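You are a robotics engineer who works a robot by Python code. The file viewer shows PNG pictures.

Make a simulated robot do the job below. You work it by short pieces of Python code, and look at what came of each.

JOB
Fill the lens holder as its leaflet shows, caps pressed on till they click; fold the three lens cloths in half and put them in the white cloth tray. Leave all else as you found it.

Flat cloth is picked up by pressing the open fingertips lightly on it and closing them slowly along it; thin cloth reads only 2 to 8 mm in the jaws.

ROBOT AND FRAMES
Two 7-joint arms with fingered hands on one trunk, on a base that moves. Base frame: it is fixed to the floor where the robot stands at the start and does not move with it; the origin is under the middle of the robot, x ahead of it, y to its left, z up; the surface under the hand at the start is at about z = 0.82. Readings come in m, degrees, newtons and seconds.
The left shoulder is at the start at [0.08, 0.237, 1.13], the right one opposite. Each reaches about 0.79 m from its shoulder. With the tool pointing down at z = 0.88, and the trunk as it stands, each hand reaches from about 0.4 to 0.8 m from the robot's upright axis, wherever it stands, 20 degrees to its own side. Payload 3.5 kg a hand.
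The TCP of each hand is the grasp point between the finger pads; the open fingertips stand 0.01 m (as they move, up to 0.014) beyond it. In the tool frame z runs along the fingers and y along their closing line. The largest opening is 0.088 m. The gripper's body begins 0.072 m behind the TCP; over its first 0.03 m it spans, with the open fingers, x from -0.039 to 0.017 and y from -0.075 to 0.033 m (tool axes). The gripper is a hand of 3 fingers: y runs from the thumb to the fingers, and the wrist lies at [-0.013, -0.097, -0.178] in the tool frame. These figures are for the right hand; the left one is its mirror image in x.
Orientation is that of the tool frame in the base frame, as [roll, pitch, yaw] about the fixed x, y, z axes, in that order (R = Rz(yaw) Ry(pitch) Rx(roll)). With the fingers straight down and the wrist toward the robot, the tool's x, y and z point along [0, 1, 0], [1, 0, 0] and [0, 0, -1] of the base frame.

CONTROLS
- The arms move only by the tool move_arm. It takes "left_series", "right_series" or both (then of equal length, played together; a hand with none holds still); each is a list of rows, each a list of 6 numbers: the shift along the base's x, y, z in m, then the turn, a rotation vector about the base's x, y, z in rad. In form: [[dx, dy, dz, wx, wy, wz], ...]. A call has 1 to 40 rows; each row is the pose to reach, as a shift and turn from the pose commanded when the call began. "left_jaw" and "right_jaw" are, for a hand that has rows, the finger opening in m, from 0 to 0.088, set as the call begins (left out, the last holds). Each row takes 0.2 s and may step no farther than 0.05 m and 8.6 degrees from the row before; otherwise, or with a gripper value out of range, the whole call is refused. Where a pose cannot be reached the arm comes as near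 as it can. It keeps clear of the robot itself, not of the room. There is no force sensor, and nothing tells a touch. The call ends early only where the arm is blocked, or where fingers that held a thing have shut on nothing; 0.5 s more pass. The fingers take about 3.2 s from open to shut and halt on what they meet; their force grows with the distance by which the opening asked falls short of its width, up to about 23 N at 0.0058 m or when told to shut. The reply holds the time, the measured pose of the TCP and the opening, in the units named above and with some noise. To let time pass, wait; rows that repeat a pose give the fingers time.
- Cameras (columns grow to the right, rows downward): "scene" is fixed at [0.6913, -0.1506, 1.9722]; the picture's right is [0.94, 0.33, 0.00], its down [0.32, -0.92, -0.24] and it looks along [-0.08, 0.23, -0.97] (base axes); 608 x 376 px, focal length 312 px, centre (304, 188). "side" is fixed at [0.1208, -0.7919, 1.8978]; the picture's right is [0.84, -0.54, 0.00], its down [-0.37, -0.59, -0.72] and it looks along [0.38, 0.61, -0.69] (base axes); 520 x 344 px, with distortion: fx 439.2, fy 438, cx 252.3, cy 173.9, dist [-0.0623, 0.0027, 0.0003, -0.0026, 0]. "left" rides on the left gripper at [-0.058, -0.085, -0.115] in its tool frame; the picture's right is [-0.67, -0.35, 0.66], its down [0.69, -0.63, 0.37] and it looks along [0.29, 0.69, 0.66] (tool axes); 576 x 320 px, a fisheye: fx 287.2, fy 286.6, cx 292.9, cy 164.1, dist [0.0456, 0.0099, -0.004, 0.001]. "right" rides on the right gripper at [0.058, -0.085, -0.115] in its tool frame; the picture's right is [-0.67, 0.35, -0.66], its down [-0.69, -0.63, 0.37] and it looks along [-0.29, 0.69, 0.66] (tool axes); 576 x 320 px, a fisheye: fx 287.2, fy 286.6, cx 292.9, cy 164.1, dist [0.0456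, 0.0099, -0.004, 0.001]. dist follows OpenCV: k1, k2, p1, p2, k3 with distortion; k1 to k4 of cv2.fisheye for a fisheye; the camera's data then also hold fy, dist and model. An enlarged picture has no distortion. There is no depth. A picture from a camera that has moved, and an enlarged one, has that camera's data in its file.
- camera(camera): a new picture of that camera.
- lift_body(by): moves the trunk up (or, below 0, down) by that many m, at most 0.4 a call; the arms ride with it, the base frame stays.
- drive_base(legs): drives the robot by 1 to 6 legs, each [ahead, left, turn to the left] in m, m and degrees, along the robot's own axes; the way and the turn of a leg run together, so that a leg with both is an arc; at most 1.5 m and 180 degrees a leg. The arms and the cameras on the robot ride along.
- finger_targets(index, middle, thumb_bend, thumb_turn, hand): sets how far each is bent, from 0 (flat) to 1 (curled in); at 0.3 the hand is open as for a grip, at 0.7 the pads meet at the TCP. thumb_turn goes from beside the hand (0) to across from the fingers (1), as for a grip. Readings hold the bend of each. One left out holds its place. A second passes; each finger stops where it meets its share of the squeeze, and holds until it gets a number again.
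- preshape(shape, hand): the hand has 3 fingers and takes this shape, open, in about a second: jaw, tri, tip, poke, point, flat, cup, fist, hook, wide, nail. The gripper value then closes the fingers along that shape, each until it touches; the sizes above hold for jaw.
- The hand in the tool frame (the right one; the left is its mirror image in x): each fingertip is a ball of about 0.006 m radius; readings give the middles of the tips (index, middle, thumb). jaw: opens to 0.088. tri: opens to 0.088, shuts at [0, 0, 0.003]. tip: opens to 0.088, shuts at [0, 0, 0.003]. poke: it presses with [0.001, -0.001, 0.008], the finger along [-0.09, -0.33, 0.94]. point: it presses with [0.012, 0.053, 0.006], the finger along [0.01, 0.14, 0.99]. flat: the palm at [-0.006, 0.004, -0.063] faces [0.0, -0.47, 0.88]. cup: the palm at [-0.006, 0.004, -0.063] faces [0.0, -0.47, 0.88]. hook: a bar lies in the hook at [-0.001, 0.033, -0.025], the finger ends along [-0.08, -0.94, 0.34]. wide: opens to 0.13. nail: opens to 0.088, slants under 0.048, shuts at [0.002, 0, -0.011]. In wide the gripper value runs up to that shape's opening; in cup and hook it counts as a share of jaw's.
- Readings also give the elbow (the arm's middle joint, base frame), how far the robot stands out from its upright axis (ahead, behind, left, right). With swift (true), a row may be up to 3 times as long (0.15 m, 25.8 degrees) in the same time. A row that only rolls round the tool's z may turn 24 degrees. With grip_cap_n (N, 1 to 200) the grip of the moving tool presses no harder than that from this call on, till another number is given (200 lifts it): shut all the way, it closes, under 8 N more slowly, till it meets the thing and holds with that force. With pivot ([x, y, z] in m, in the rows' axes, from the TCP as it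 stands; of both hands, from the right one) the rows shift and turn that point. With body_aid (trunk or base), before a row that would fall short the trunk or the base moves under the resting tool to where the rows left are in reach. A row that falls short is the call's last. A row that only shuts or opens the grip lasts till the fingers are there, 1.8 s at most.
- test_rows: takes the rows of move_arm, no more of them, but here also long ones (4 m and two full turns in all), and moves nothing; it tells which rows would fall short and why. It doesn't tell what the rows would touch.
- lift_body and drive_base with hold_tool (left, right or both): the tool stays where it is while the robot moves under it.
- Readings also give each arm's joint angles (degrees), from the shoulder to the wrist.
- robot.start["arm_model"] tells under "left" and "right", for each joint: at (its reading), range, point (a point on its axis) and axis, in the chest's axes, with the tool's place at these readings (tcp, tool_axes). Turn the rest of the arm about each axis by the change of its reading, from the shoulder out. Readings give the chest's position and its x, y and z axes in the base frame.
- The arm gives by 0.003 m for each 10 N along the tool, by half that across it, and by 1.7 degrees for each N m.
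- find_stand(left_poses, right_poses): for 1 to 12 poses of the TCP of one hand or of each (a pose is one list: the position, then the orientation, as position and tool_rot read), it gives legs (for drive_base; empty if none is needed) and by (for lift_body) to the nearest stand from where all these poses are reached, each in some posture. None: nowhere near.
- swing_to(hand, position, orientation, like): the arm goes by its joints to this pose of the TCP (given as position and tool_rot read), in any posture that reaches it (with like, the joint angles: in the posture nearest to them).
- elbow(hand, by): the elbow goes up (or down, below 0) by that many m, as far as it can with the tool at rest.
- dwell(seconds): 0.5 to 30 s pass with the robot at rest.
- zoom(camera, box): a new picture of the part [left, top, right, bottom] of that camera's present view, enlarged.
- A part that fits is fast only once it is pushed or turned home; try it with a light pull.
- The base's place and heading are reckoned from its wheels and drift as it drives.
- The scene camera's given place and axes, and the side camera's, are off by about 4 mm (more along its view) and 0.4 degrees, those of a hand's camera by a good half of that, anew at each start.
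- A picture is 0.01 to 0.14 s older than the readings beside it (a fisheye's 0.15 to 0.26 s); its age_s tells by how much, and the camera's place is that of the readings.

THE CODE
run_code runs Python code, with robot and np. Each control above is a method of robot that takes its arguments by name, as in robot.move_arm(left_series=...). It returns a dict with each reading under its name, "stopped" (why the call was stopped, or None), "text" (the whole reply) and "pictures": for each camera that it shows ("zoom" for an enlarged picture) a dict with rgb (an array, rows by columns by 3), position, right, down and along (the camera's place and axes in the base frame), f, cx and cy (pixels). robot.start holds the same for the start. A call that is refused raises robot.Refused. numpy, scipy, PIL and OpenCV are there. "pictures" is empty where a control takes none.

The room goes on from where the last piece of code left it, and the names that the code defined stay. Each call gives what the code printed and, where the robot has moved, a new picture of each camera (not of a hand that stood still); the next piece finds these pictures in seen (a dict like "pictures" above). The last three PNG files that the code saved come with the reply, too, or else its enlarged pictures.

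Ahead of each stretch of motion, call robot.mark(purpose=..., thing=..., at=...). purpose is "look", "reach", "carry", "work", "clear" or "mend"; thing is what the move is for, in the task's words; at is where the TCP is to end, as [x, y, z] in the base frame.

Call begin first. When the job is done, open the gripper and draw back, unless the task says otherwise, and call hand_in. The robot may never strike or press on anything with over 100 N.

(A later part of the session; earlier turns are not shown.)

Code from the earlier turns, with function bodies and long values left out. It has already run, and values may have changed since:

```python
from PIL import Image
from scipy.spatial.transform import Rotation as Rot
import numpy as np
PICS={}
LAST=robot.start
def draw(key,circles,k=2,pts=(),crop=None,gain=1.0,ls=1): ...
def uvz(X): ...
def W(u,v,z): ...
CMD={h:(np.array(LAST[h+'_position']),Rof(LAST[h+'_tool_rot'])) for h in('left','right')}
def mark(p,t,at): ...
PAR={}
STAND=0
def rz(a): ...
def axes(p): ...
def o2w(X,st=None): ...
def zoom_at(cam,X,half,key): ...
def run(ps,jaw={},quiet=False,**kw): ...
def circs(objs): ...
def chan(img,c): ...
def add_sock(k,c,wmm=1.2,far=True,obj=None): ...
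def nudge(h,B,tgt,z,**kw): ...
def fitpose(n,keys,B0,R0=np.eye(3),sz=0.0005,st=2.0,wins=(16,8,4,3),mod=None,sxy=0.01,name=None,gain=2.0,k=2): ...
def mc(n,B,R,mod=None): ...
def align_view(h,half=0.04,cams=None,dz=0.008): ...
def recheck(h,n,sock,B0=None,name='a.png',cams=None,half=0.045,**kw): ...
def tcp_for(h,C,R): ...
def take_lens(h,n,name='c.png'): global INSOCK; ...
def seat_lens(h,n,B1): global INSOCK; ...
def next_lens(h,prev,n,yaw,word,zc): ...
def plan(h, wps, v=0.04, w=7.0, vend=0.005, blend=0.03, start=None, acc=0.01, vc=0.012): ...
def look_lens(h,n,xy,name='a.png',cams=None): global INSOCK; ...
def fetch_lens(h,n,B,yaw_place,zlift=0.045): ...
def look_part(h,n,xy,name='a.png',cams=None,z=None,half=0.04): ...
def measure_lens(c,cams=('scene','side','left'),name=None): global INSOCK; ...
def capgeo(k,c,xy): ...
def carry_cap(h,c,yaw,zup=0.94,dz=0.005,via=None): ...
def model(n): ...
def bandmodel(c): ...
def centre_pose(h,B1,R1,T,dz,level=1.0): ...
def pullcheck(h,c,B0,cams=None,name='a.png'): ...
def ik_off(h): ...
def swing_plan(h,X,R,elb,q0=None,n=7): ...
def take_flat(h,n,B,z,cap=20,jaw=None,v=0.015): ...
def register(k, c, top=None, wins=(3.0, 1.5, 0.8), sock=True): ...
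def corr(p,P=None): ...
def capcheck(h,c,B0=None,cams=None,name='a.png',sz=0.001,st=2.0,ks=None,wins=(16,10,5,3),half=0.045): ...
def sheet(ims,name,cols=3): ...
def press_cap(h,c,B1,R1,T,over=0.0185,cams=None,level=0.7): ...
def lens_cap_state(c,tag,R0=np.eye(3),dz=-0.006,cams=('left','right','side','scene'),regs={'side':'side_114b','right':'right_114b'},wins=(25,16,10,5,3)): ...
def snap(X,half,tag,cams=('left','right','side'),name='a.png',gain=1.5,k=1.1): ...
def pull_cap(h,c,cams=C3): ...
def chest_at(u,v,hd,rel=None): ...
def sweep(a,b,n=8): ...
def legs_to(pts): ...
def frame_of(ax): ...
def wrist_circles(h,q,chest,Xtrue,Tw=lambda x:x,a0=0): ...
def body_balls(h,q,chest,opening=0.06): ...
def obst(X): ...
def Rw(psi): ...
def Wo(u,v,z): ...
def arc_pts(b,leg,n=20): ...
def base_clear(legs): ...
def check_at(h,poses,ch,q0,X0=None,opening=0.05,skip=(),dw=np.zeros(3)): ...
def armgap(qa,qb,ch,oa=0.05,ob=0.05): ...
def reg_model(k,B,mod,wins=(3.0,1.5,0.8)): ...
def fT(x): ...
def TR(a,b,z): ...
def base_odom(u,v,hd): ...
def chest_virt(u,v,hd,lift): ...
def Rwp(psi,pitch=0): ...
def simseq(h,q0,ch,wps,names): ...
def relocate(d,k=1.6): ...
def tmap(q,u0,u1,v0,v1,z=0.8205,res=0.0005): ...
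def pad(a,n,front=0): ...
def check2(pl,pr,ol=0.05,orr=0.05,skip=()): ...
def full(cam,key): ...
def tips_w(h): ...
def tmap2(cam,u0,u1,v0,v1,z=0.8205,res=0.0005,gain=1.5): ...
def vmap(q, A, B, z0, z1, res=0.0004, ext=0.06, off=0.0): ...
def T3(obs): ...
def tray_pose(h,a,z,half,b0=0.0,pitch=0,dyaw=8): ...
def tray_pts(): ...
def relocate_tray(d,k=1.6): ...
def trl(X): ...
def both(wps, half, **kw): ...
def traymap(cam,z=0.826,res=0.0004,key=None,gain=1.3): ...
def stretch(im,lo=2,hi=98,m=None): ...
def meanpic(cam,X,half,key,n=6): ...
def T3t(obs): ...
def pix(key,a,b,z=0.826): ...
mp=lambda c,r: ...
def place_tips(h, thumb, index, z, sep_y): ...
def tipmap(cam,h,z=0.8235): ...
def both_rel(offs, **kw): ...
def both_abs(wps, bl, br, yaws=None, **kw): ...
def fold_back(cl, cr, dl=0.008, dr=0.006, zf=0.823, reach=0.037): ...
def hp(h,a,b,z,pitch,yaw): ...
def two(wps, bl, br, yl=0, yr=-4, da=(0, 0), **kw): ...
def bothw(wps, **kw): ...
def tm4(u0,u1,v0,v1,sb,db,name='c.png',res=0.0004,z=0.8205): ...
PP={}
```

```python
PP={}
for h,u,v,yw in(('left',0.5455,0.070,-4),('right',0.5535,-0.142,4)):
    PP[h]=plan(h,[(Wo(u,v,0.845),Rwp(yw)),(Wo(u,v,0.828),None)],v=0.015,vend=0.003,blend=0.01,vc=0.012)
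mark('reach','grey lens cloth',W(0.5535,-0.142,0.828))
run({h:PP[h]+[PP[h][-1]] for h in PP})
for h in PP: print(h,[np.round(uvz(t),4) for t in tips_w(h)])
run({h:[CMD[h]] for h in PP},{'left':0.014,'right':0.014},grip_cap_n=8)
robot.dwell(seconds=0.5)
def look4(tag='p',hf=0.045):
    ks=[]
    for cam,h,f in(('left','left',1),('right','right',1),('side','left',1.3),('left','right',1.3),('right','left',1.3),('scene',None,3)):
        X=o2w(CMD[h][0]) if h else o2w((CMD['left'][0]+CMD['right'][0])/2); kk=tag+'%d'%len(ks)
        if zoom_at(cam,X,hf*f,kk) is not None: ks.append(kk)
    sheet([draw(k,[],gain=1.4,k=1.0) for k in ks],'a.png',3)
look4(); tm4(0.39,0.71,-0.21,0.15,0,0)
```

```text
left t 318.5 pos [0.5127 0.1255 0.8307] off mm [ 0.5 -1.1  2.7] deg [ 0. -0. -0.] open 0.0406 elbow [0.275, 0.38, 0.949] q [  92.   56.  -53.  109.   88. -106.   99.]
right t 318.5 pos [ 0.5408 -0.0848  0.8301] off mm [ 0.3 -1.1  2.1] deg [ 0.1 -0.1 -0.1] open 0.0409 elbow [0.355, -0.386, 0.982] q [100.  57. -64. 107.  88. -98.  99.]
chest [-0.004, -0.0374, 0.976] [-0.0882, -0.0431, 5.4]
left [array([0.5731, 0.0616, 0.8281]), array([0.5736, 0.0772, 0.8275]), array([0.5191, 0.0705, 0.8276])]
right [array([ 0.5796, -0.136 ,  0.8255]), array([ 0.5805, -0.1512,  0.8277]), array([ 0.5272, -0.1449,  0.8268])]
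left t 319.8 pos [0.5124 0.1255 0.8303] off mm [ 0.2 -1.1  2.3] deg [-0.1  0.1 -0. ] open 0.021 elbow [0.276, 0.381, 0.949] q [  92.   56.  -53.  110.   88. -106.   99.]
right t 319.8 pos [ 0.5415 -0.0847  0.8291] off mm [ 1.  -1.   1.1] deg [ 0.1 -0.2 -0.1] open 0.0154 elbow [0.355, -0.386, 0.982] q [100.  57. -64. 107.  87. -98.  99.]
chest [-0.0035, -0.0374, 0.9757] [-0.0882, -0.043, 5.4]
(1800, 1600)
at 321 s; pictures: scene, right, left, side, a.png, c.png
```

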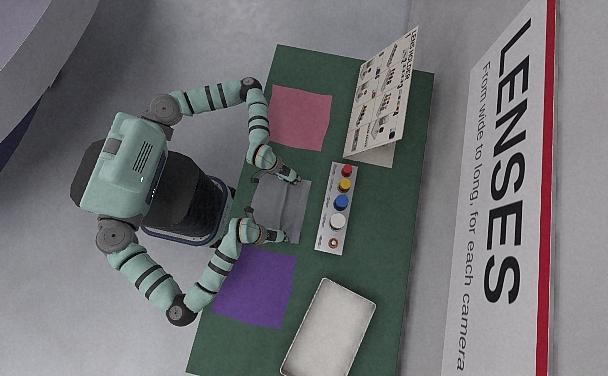

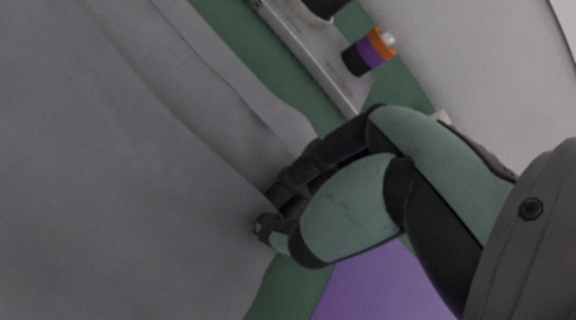

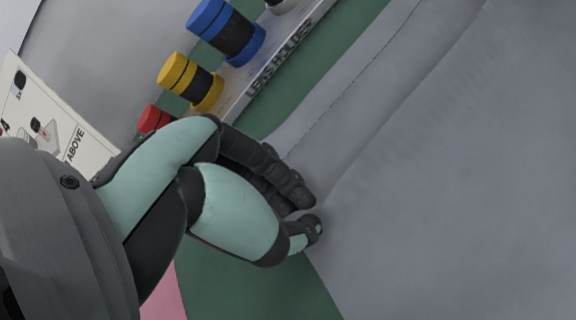

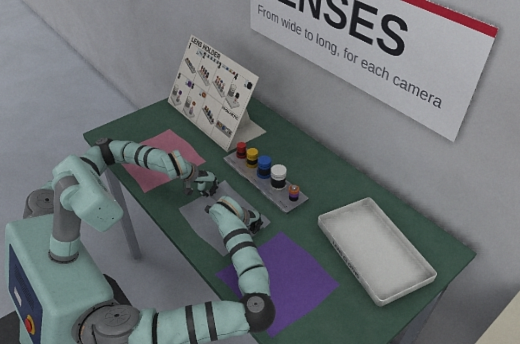

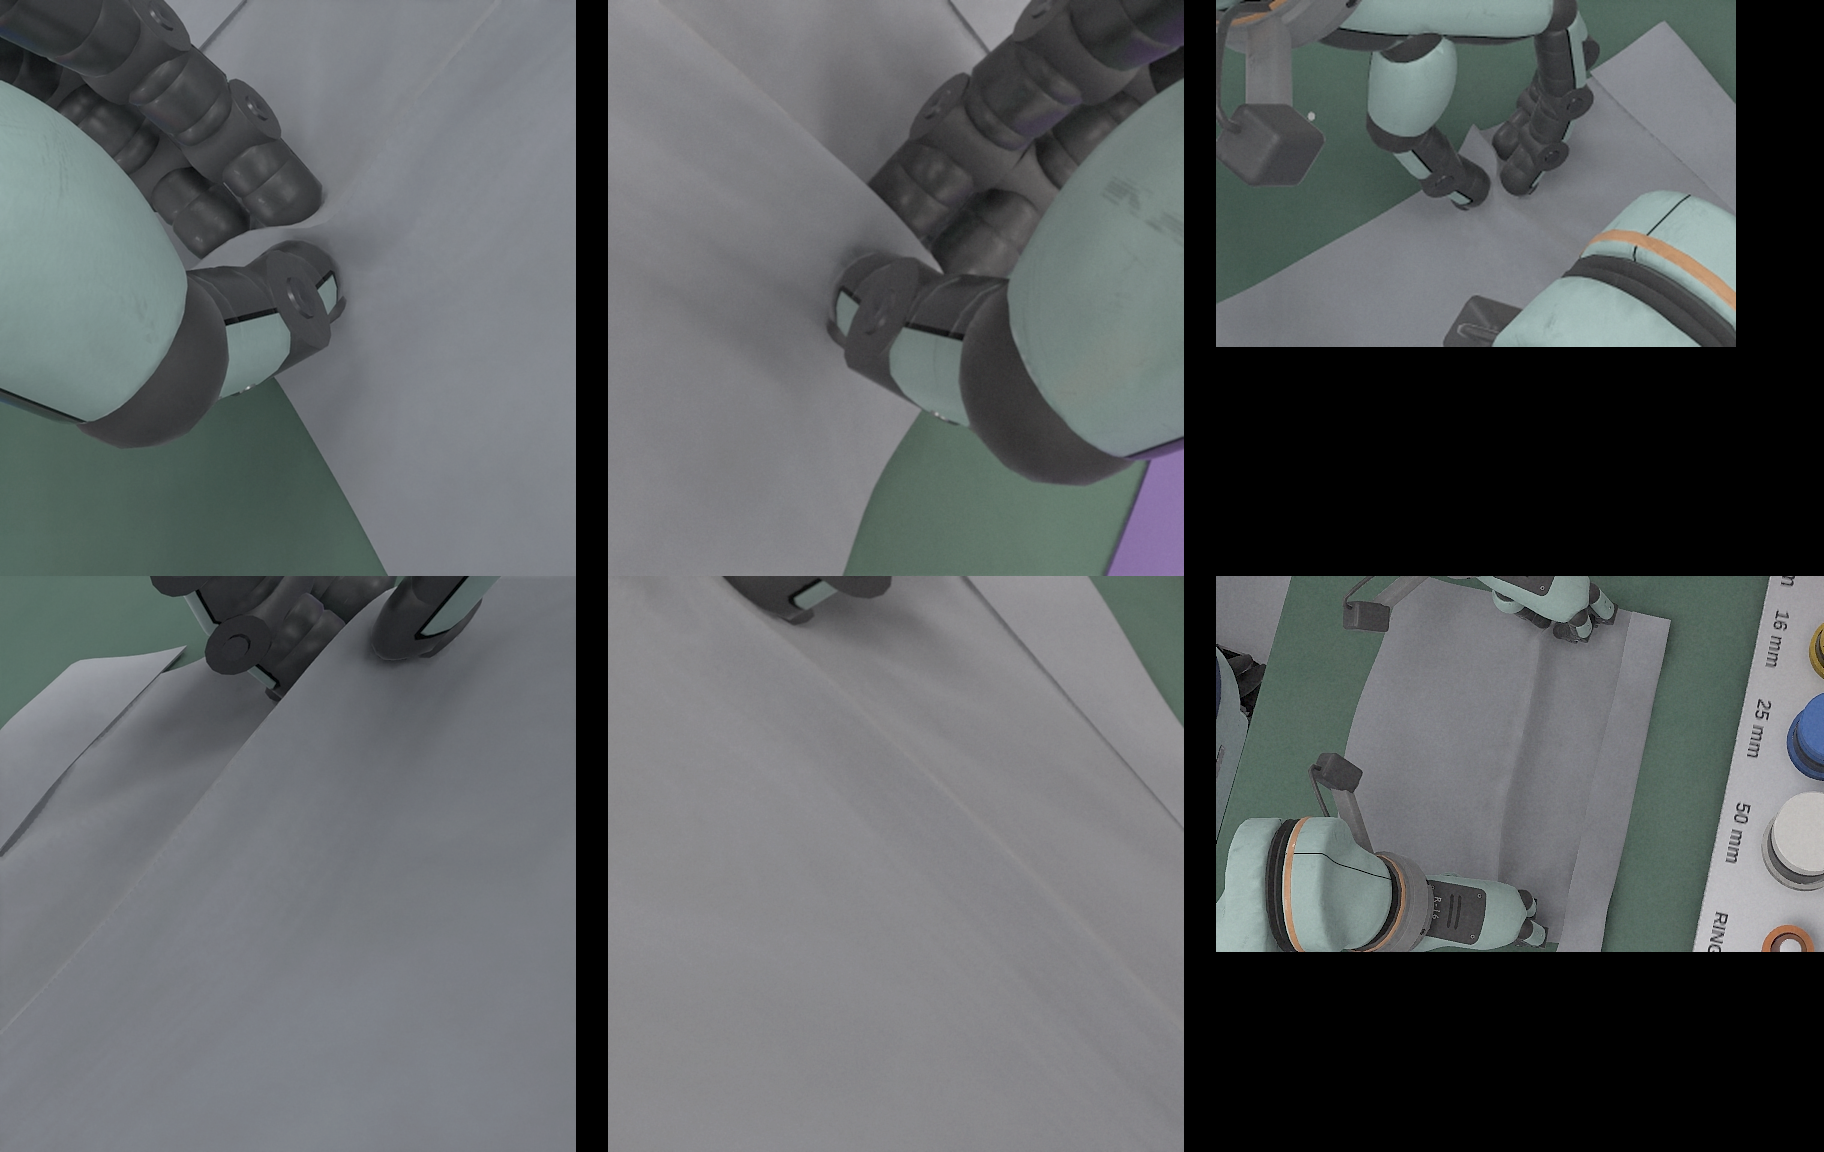

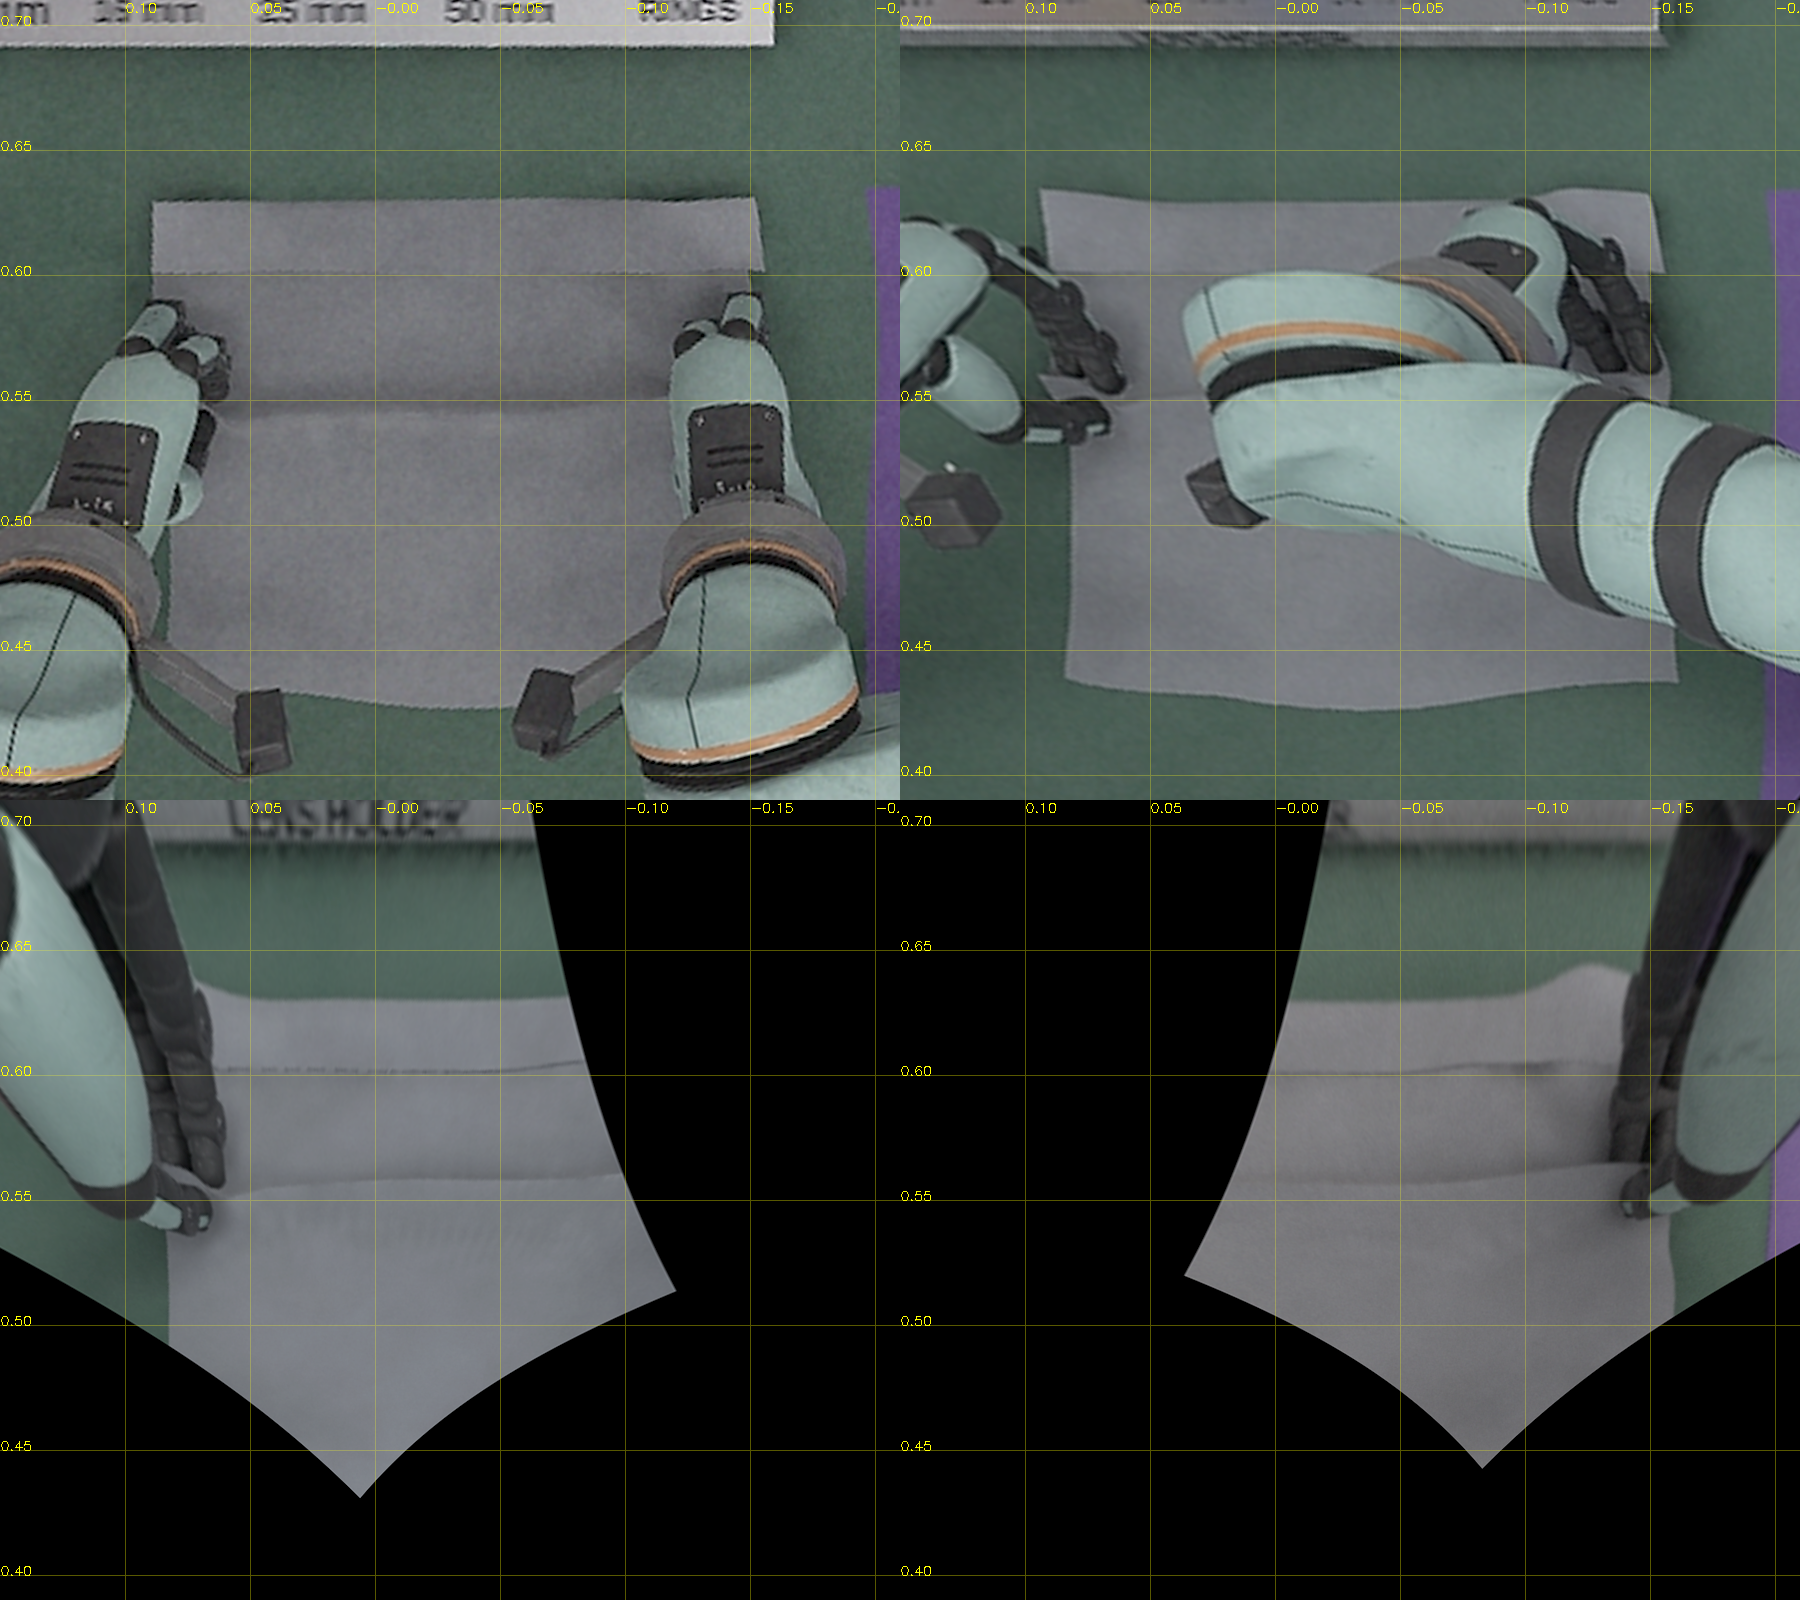

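```python
mark('work','grey lens cloth',W(0.5535,-0.142,0.86))
try: run({h:[CMD[h]] for h in PP},{'left':0.0,'right':0.0},grip_cap_n=10)
except RuntimeError as e: print('stopped')
print(LAST['left_opening'],LAST['right_opening'])
robot.dwell(seconds=0.5); look4()
for h in PP: print(h,[np.round(uvz(t),4) for t in tips_w(h)])
```

```text
left t 321.6 pos [0.5129 0.1253 0.8295] off mm [ 0.7 -1.3  1.5] deg [ 0.  -0.2 -0. ] open 0.0115 elbow [0.275, 0.381, 0.948] q [  91.   56.  -53.  110.   88. -106.   99.]
right t 321.6 pos [ 0.5414 -0.0848  0.8293] off mm [ 0.9 -1.1  1.3] deg [ 0.1 -0.1 -0.1] open 0.0066 elbow [0.355, -0.386, 0.982] q [100.  57. -64. 107.  88. -98.  99.]
chest [-0.0029, -0.0374, 0.9756] [-0.0883, -0.0431, 5.4]
0.0115 0.0066
left [array([0.5532, 0.0633, 0.8276]), array([0.5567, 0.077 , 0.8278]), array([0.5412, 0.0673, 0.8294])]
right [array([ 0.5599, -0.1379,  0.8265]), array([ 0.5618, -0.1519,  0.8266]), array([ 0.5497, -0.1424,  0.8289])]
at 322 s; pictures: scene, right, left, side, a.png
```

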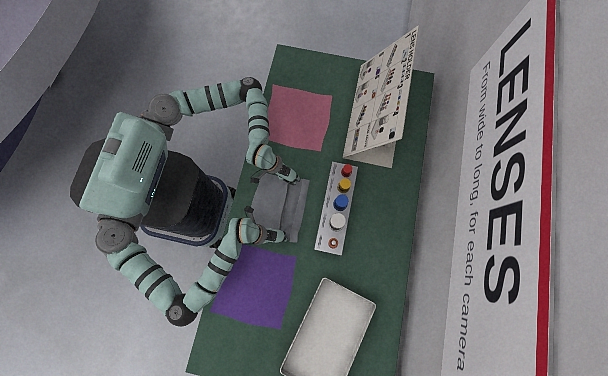

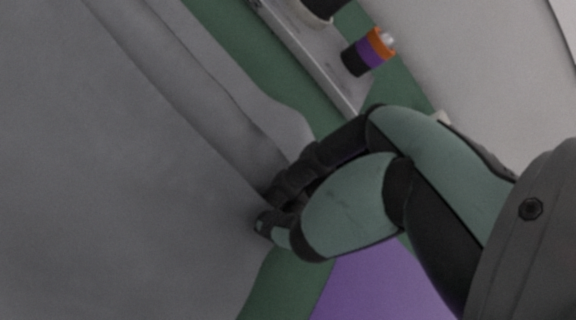

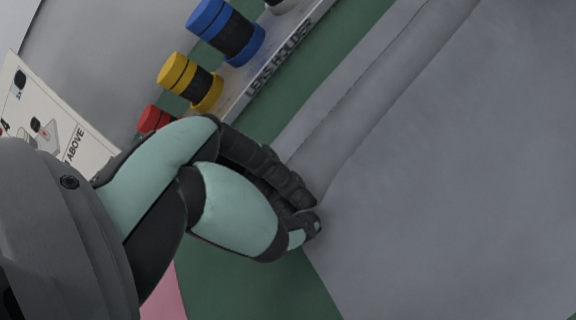

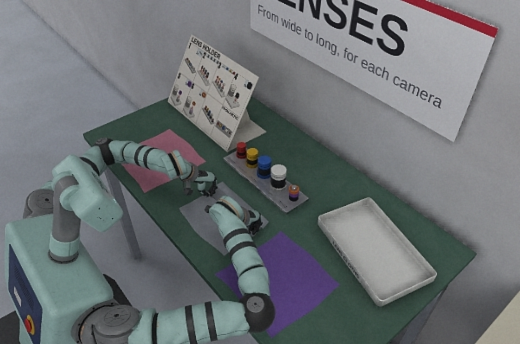

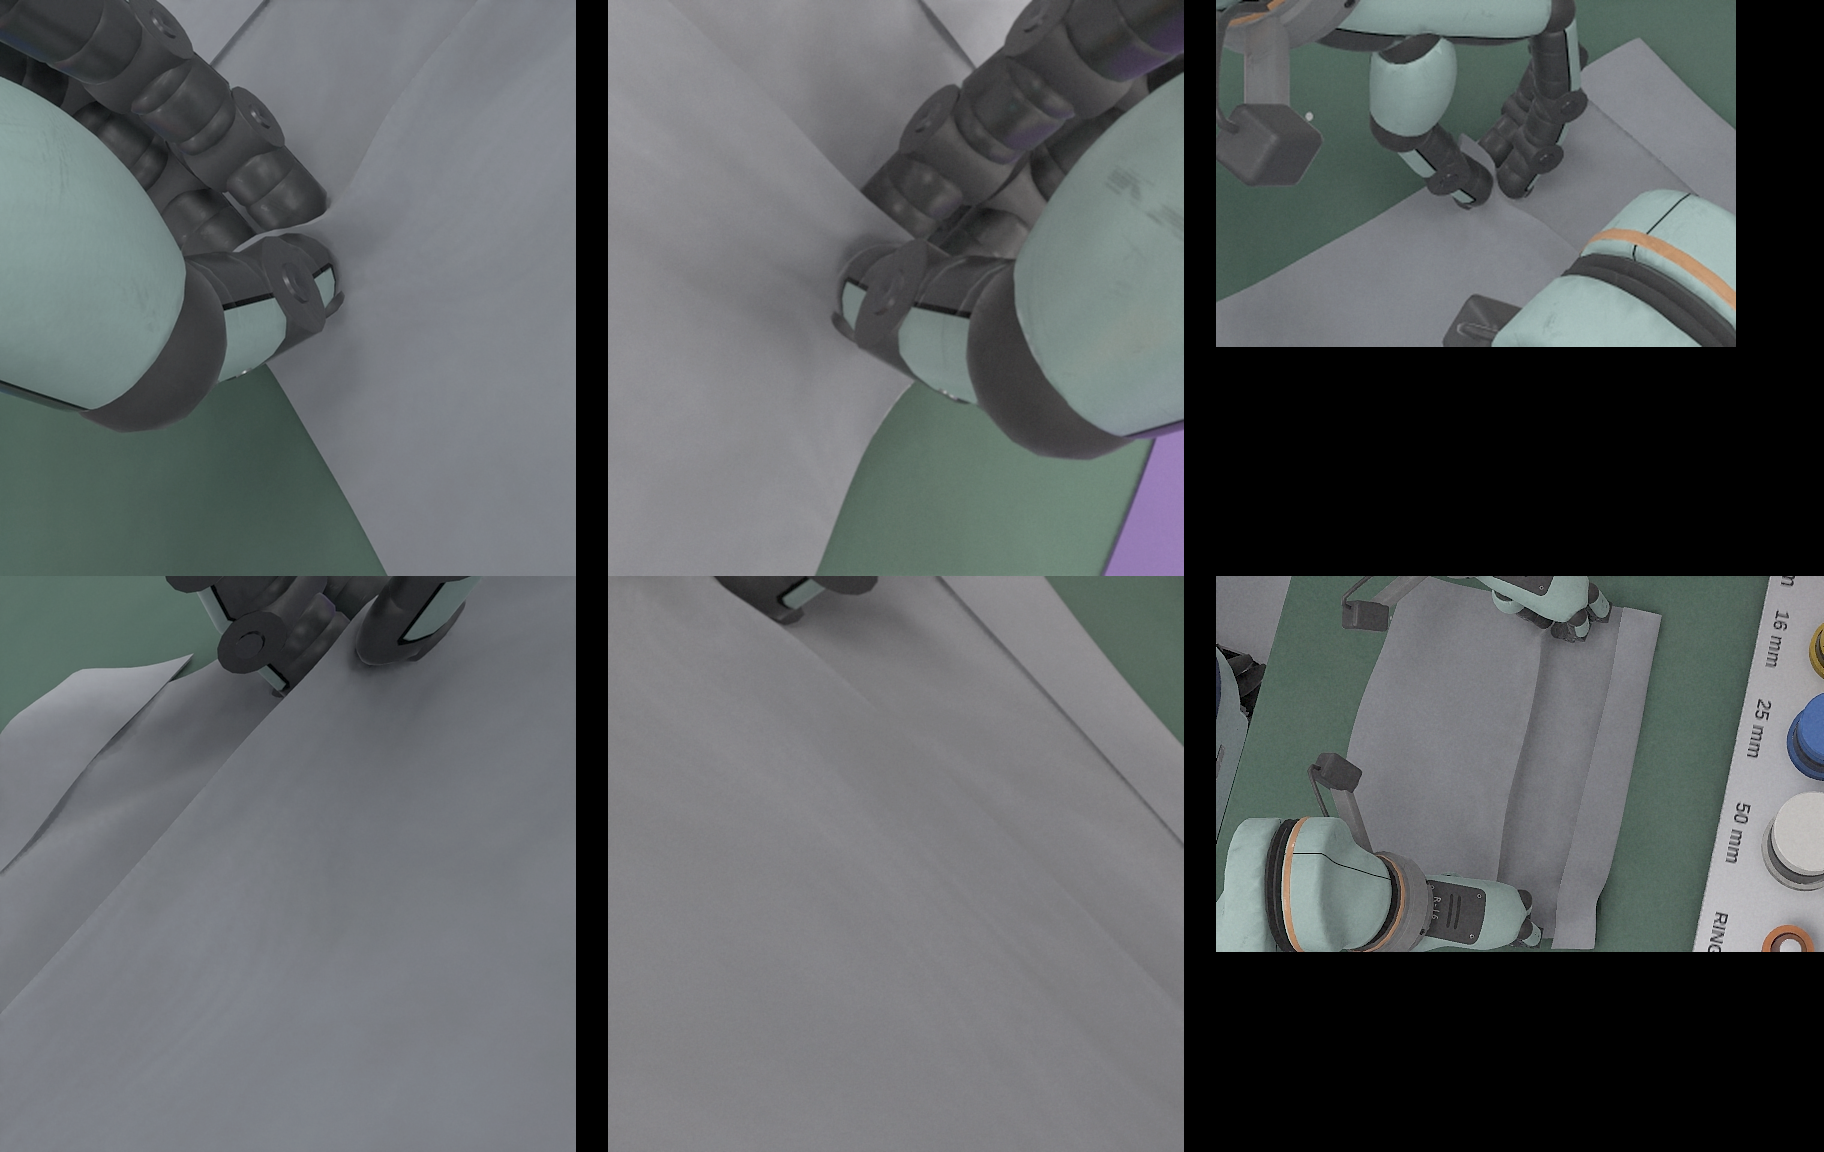

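```python
def lift_rows(zs):
    return {h:[(np.array([*CMD[h][0][:2],z]),CMD[h][1]) for z in zs] for h in('left','right')}
try: run(lift_rows([0.8295,0.8305,0.8315,0.833,0.836,0.841,0.848,0.856,0.864,0.87,0.87]))
except RuntimeError as e: print('stopped')
print(LAST['left_opening'],LAST['right_opening'])
look4()
```

```text
left t 324.7 pos [0.5135 0.1255 0.8696] off mm [ 1.3 -1.1 -0.4] deg [-0.1 -0.  -0. ] open 0.0028 elbow [0.279, 0.378, 0.974] q [  97.   57.  -52.  108.   94. -110.  100.]
right t 324.7 pos [ 0.5417 -0.0849  0.8699] off mm [ 1.2 -1.2 -0.1] deg [ 0.1  0.1 -0.1] open 0.0053 elbow [0.354, -0.384, 1.006] q [ 105.   58.  -63.  106.   94. -101.   99.]
chest [-0.0021, -0.0372, 0.9755] [-0.0882, -0.0431, 5.4]
0.0028 0.0053
at 325 s; pictures: scene, right, left, side, a.png
```

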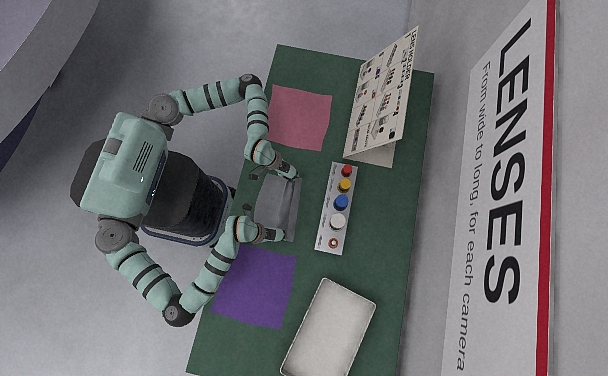

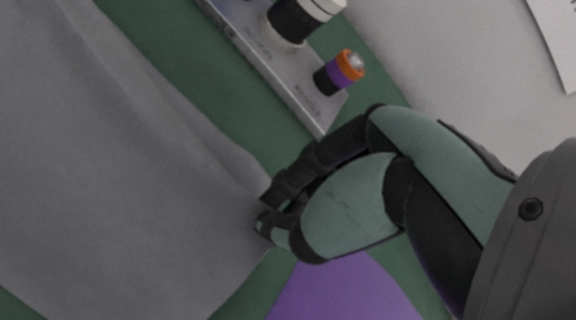

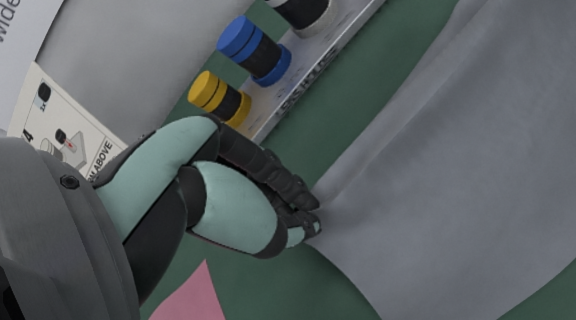

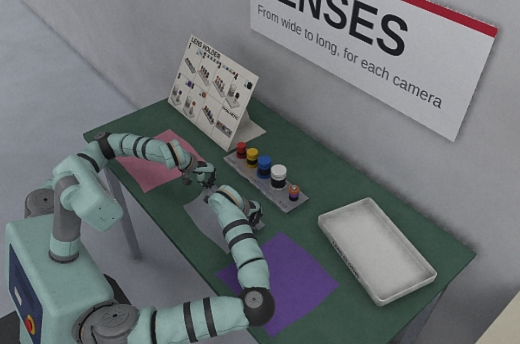

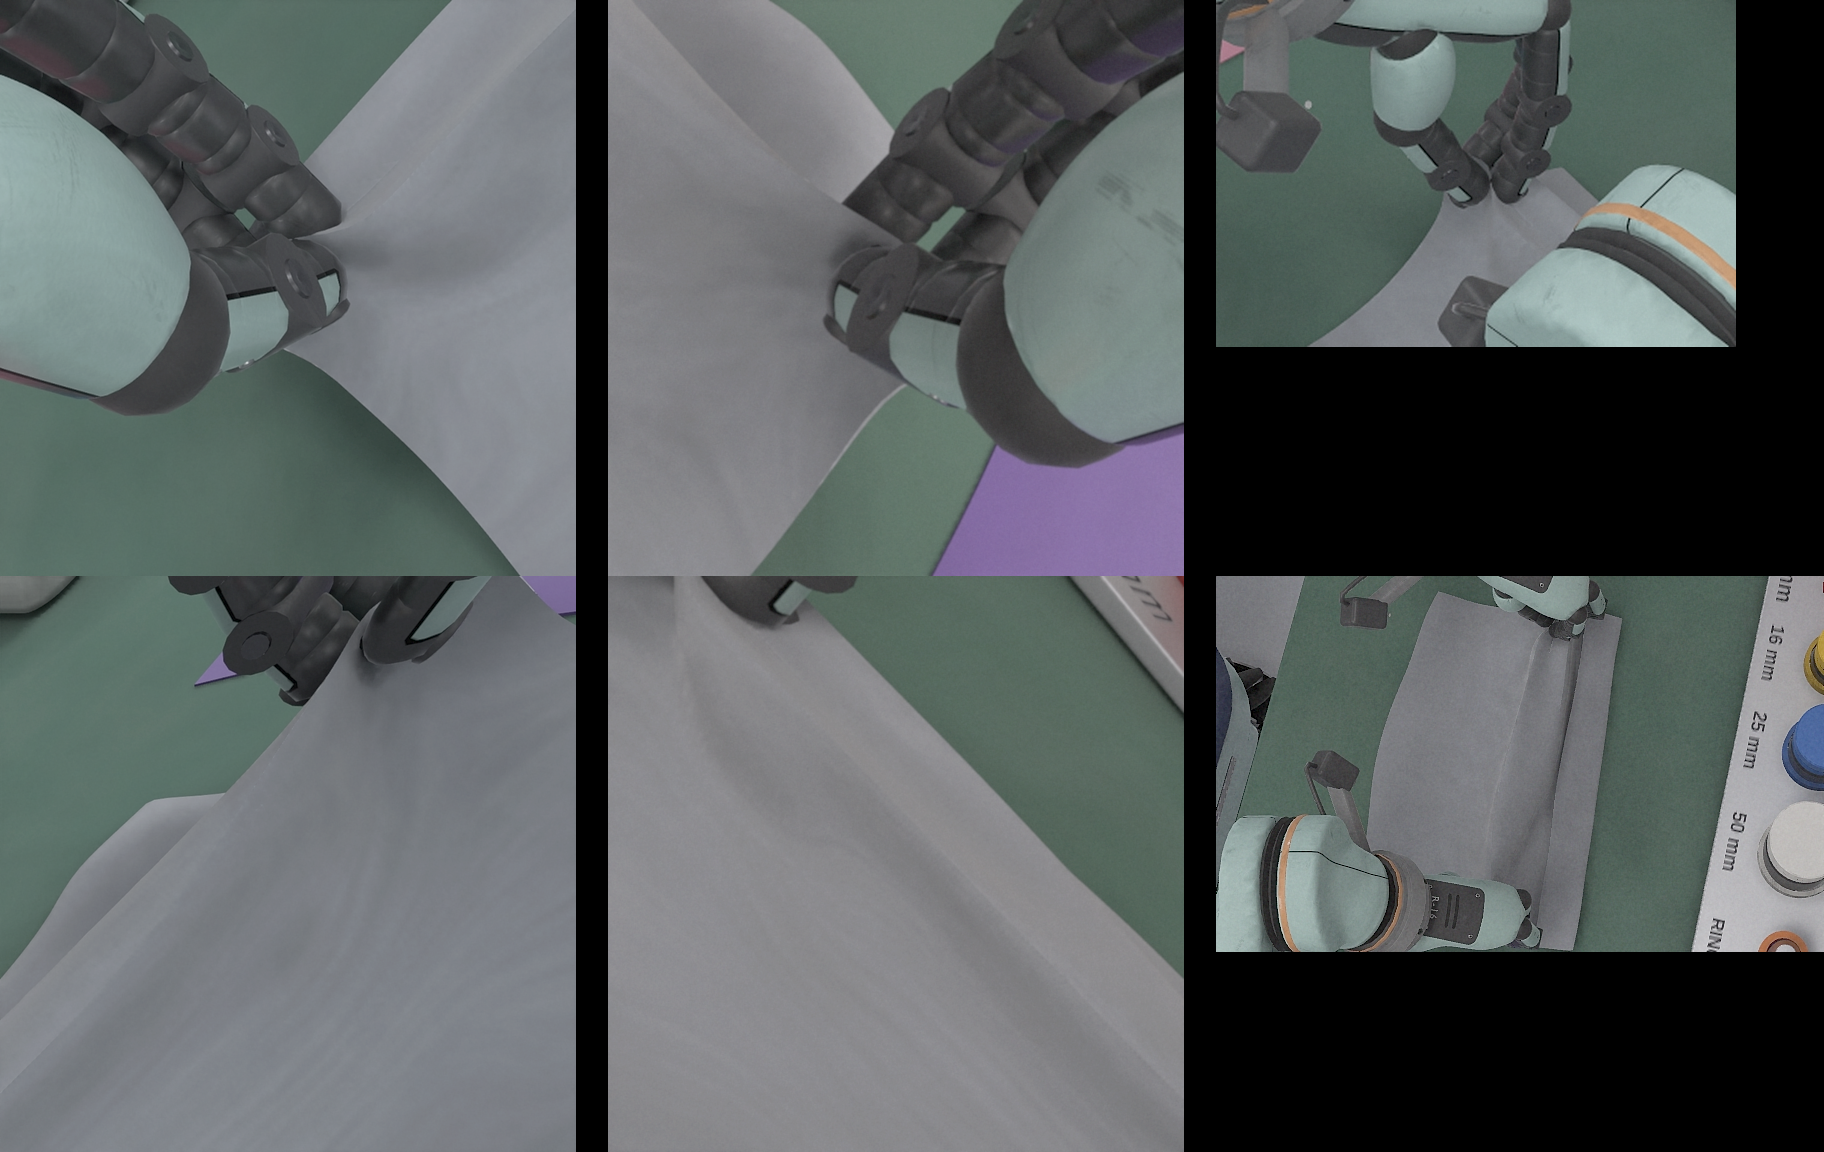

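```python
mark('work','grey lens cloth',W(0.5535,-0.142,0.975))
PP={h:plan(h,[(np.array([*CMD[h][0][:2],0.975]),None)],v=0.016,vend=0.006) for h in('left','right')}
try: run({h:PP[h]+[PP[h][-1]] for h in PP})
except RuntimeError as e: print('stopped')
def lookhang(tag='z'):
    Xm=o2w((CMD['left'][0]+CMD['right'][0])/2); ks=[]
    for cam,X,hf in (('left',Xm-[0,0,0.07],0.125),('right',Xm-[0,0,0.07],0.125),('side',Xm-[0,0,0.06],0.15),('left',o2w(CMD['left'][0])-[0,0,0.09],0.06),('right',o2w(CMD['right'][0])-[0,0,0.09],0.06),('scene',Xm-[0,0,0.06],0.15)):
        kk=tag+'%d'%len(ks)
        if zoom_at(cam,X,hf,kk) is not None: ks.append(kk)
    sheet([draw(k,[],gain=1.4,k=1.0) for k in ks],'a.png',3)
lookhang()
```

```text
left t 327.1 pos [0.5137 0.1255 0.9741] off mm [ 1.5 -1.1 -0.9] deg [-0.1 -0.  -0. ] open 0.0024 elbow [0.283, 0.363, 1.036] q [ 111.   58.  -50.  100.  110. -119.   99.]
right t 327.1 pos [ 0.5412 -0.085   0.974 ] off mm [ 0.7 -1.3 -1. ] deg [ 0.1  0.1 -0.1] open 0.0053 elbow [0.349, -0.37, 1.063] q [ 118.   58.  -61.   98.  109. -110.   97.]
chest [-0.0017, -0.0372, 0.9748] [-0.0882, -0.0431, 5.4]
at 328 s; pictures: scene, right, left, side, a.png
```

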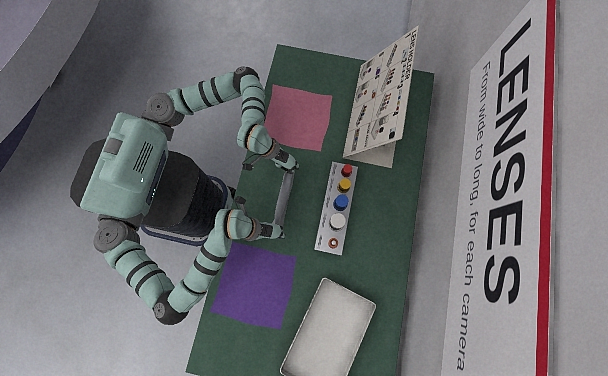

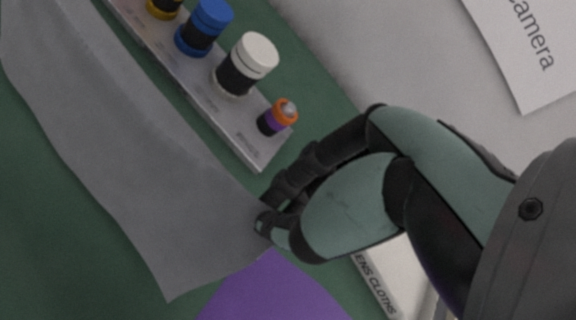

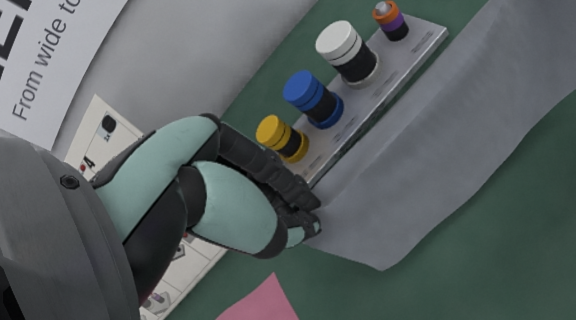

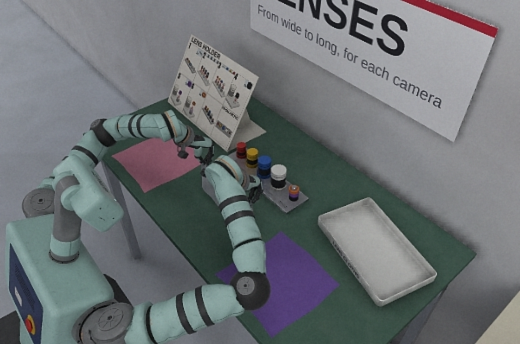

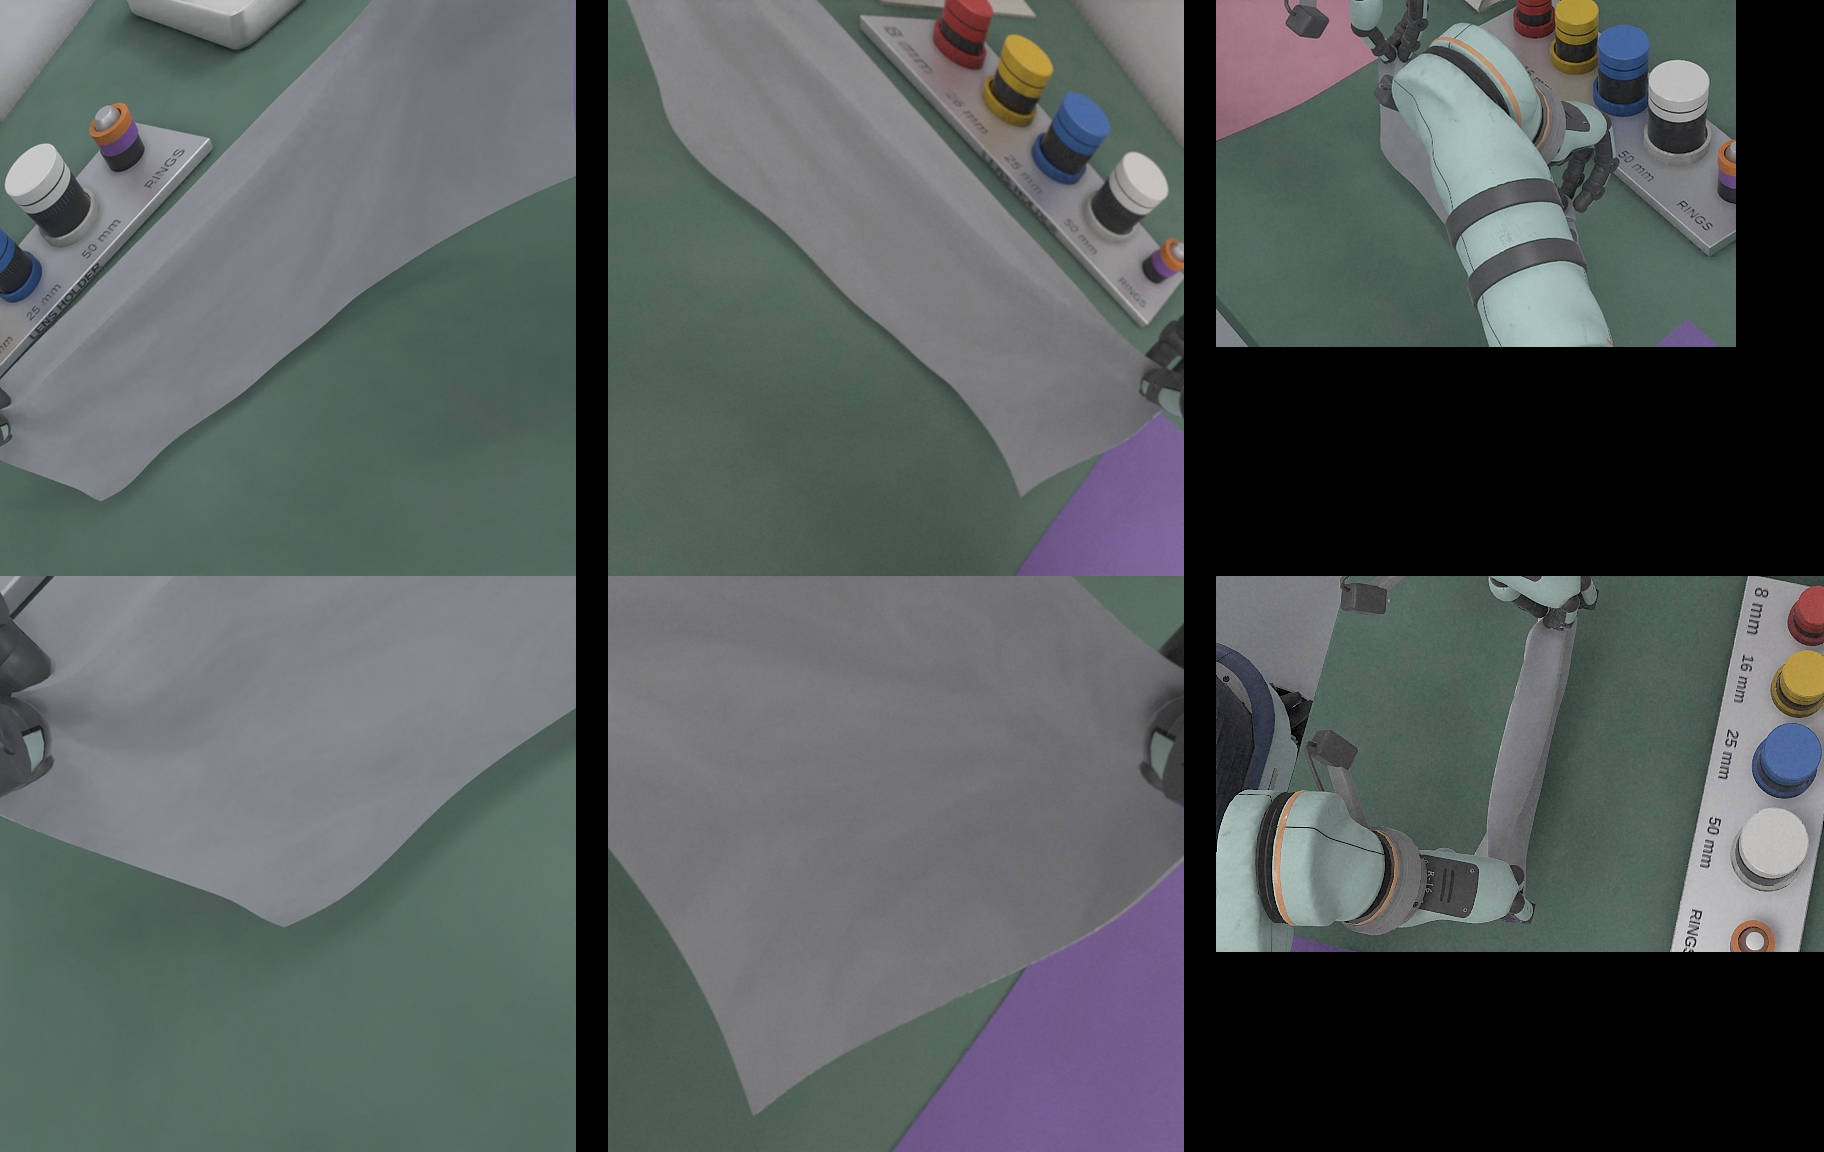

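```python
print(T3([('z0',(101,500)),('z1',(60,118))]), T3([('z0',(101,500)),('z2',(166,147))]))
Xl=o2w(CMD['left'][0]); Xr=o2w(CMD['right'][0]); ks=[]
for cam,X,hf in (('left',Xr-[0,0,0.09],0.06),('right',Xl-[0,0,0.09],0.06),('right',Xr-[0,0,0.09],0.06),('scene',Xl-[0,0.04,0.07],0.06),('scene',Xr-[0,-0.04,0.07],0.06),('side',Xr-[0,0,0.08],0.07)):
    kk='y%d'%len(ks)
    if zoom_at(cam,X,hf,kk) is not None: ks.append(kk)
sheet([draw(k,[],gain=1.4,k=1.0) for k in ks],'a.png',3)
```

```text
(array([0.532, 0.081, 0.871]), [0.0019, 0.0019]) (array([0.535, 0.085, 0.858]), [0.001, 0.001])
at 328 s; pictures: a.png
```

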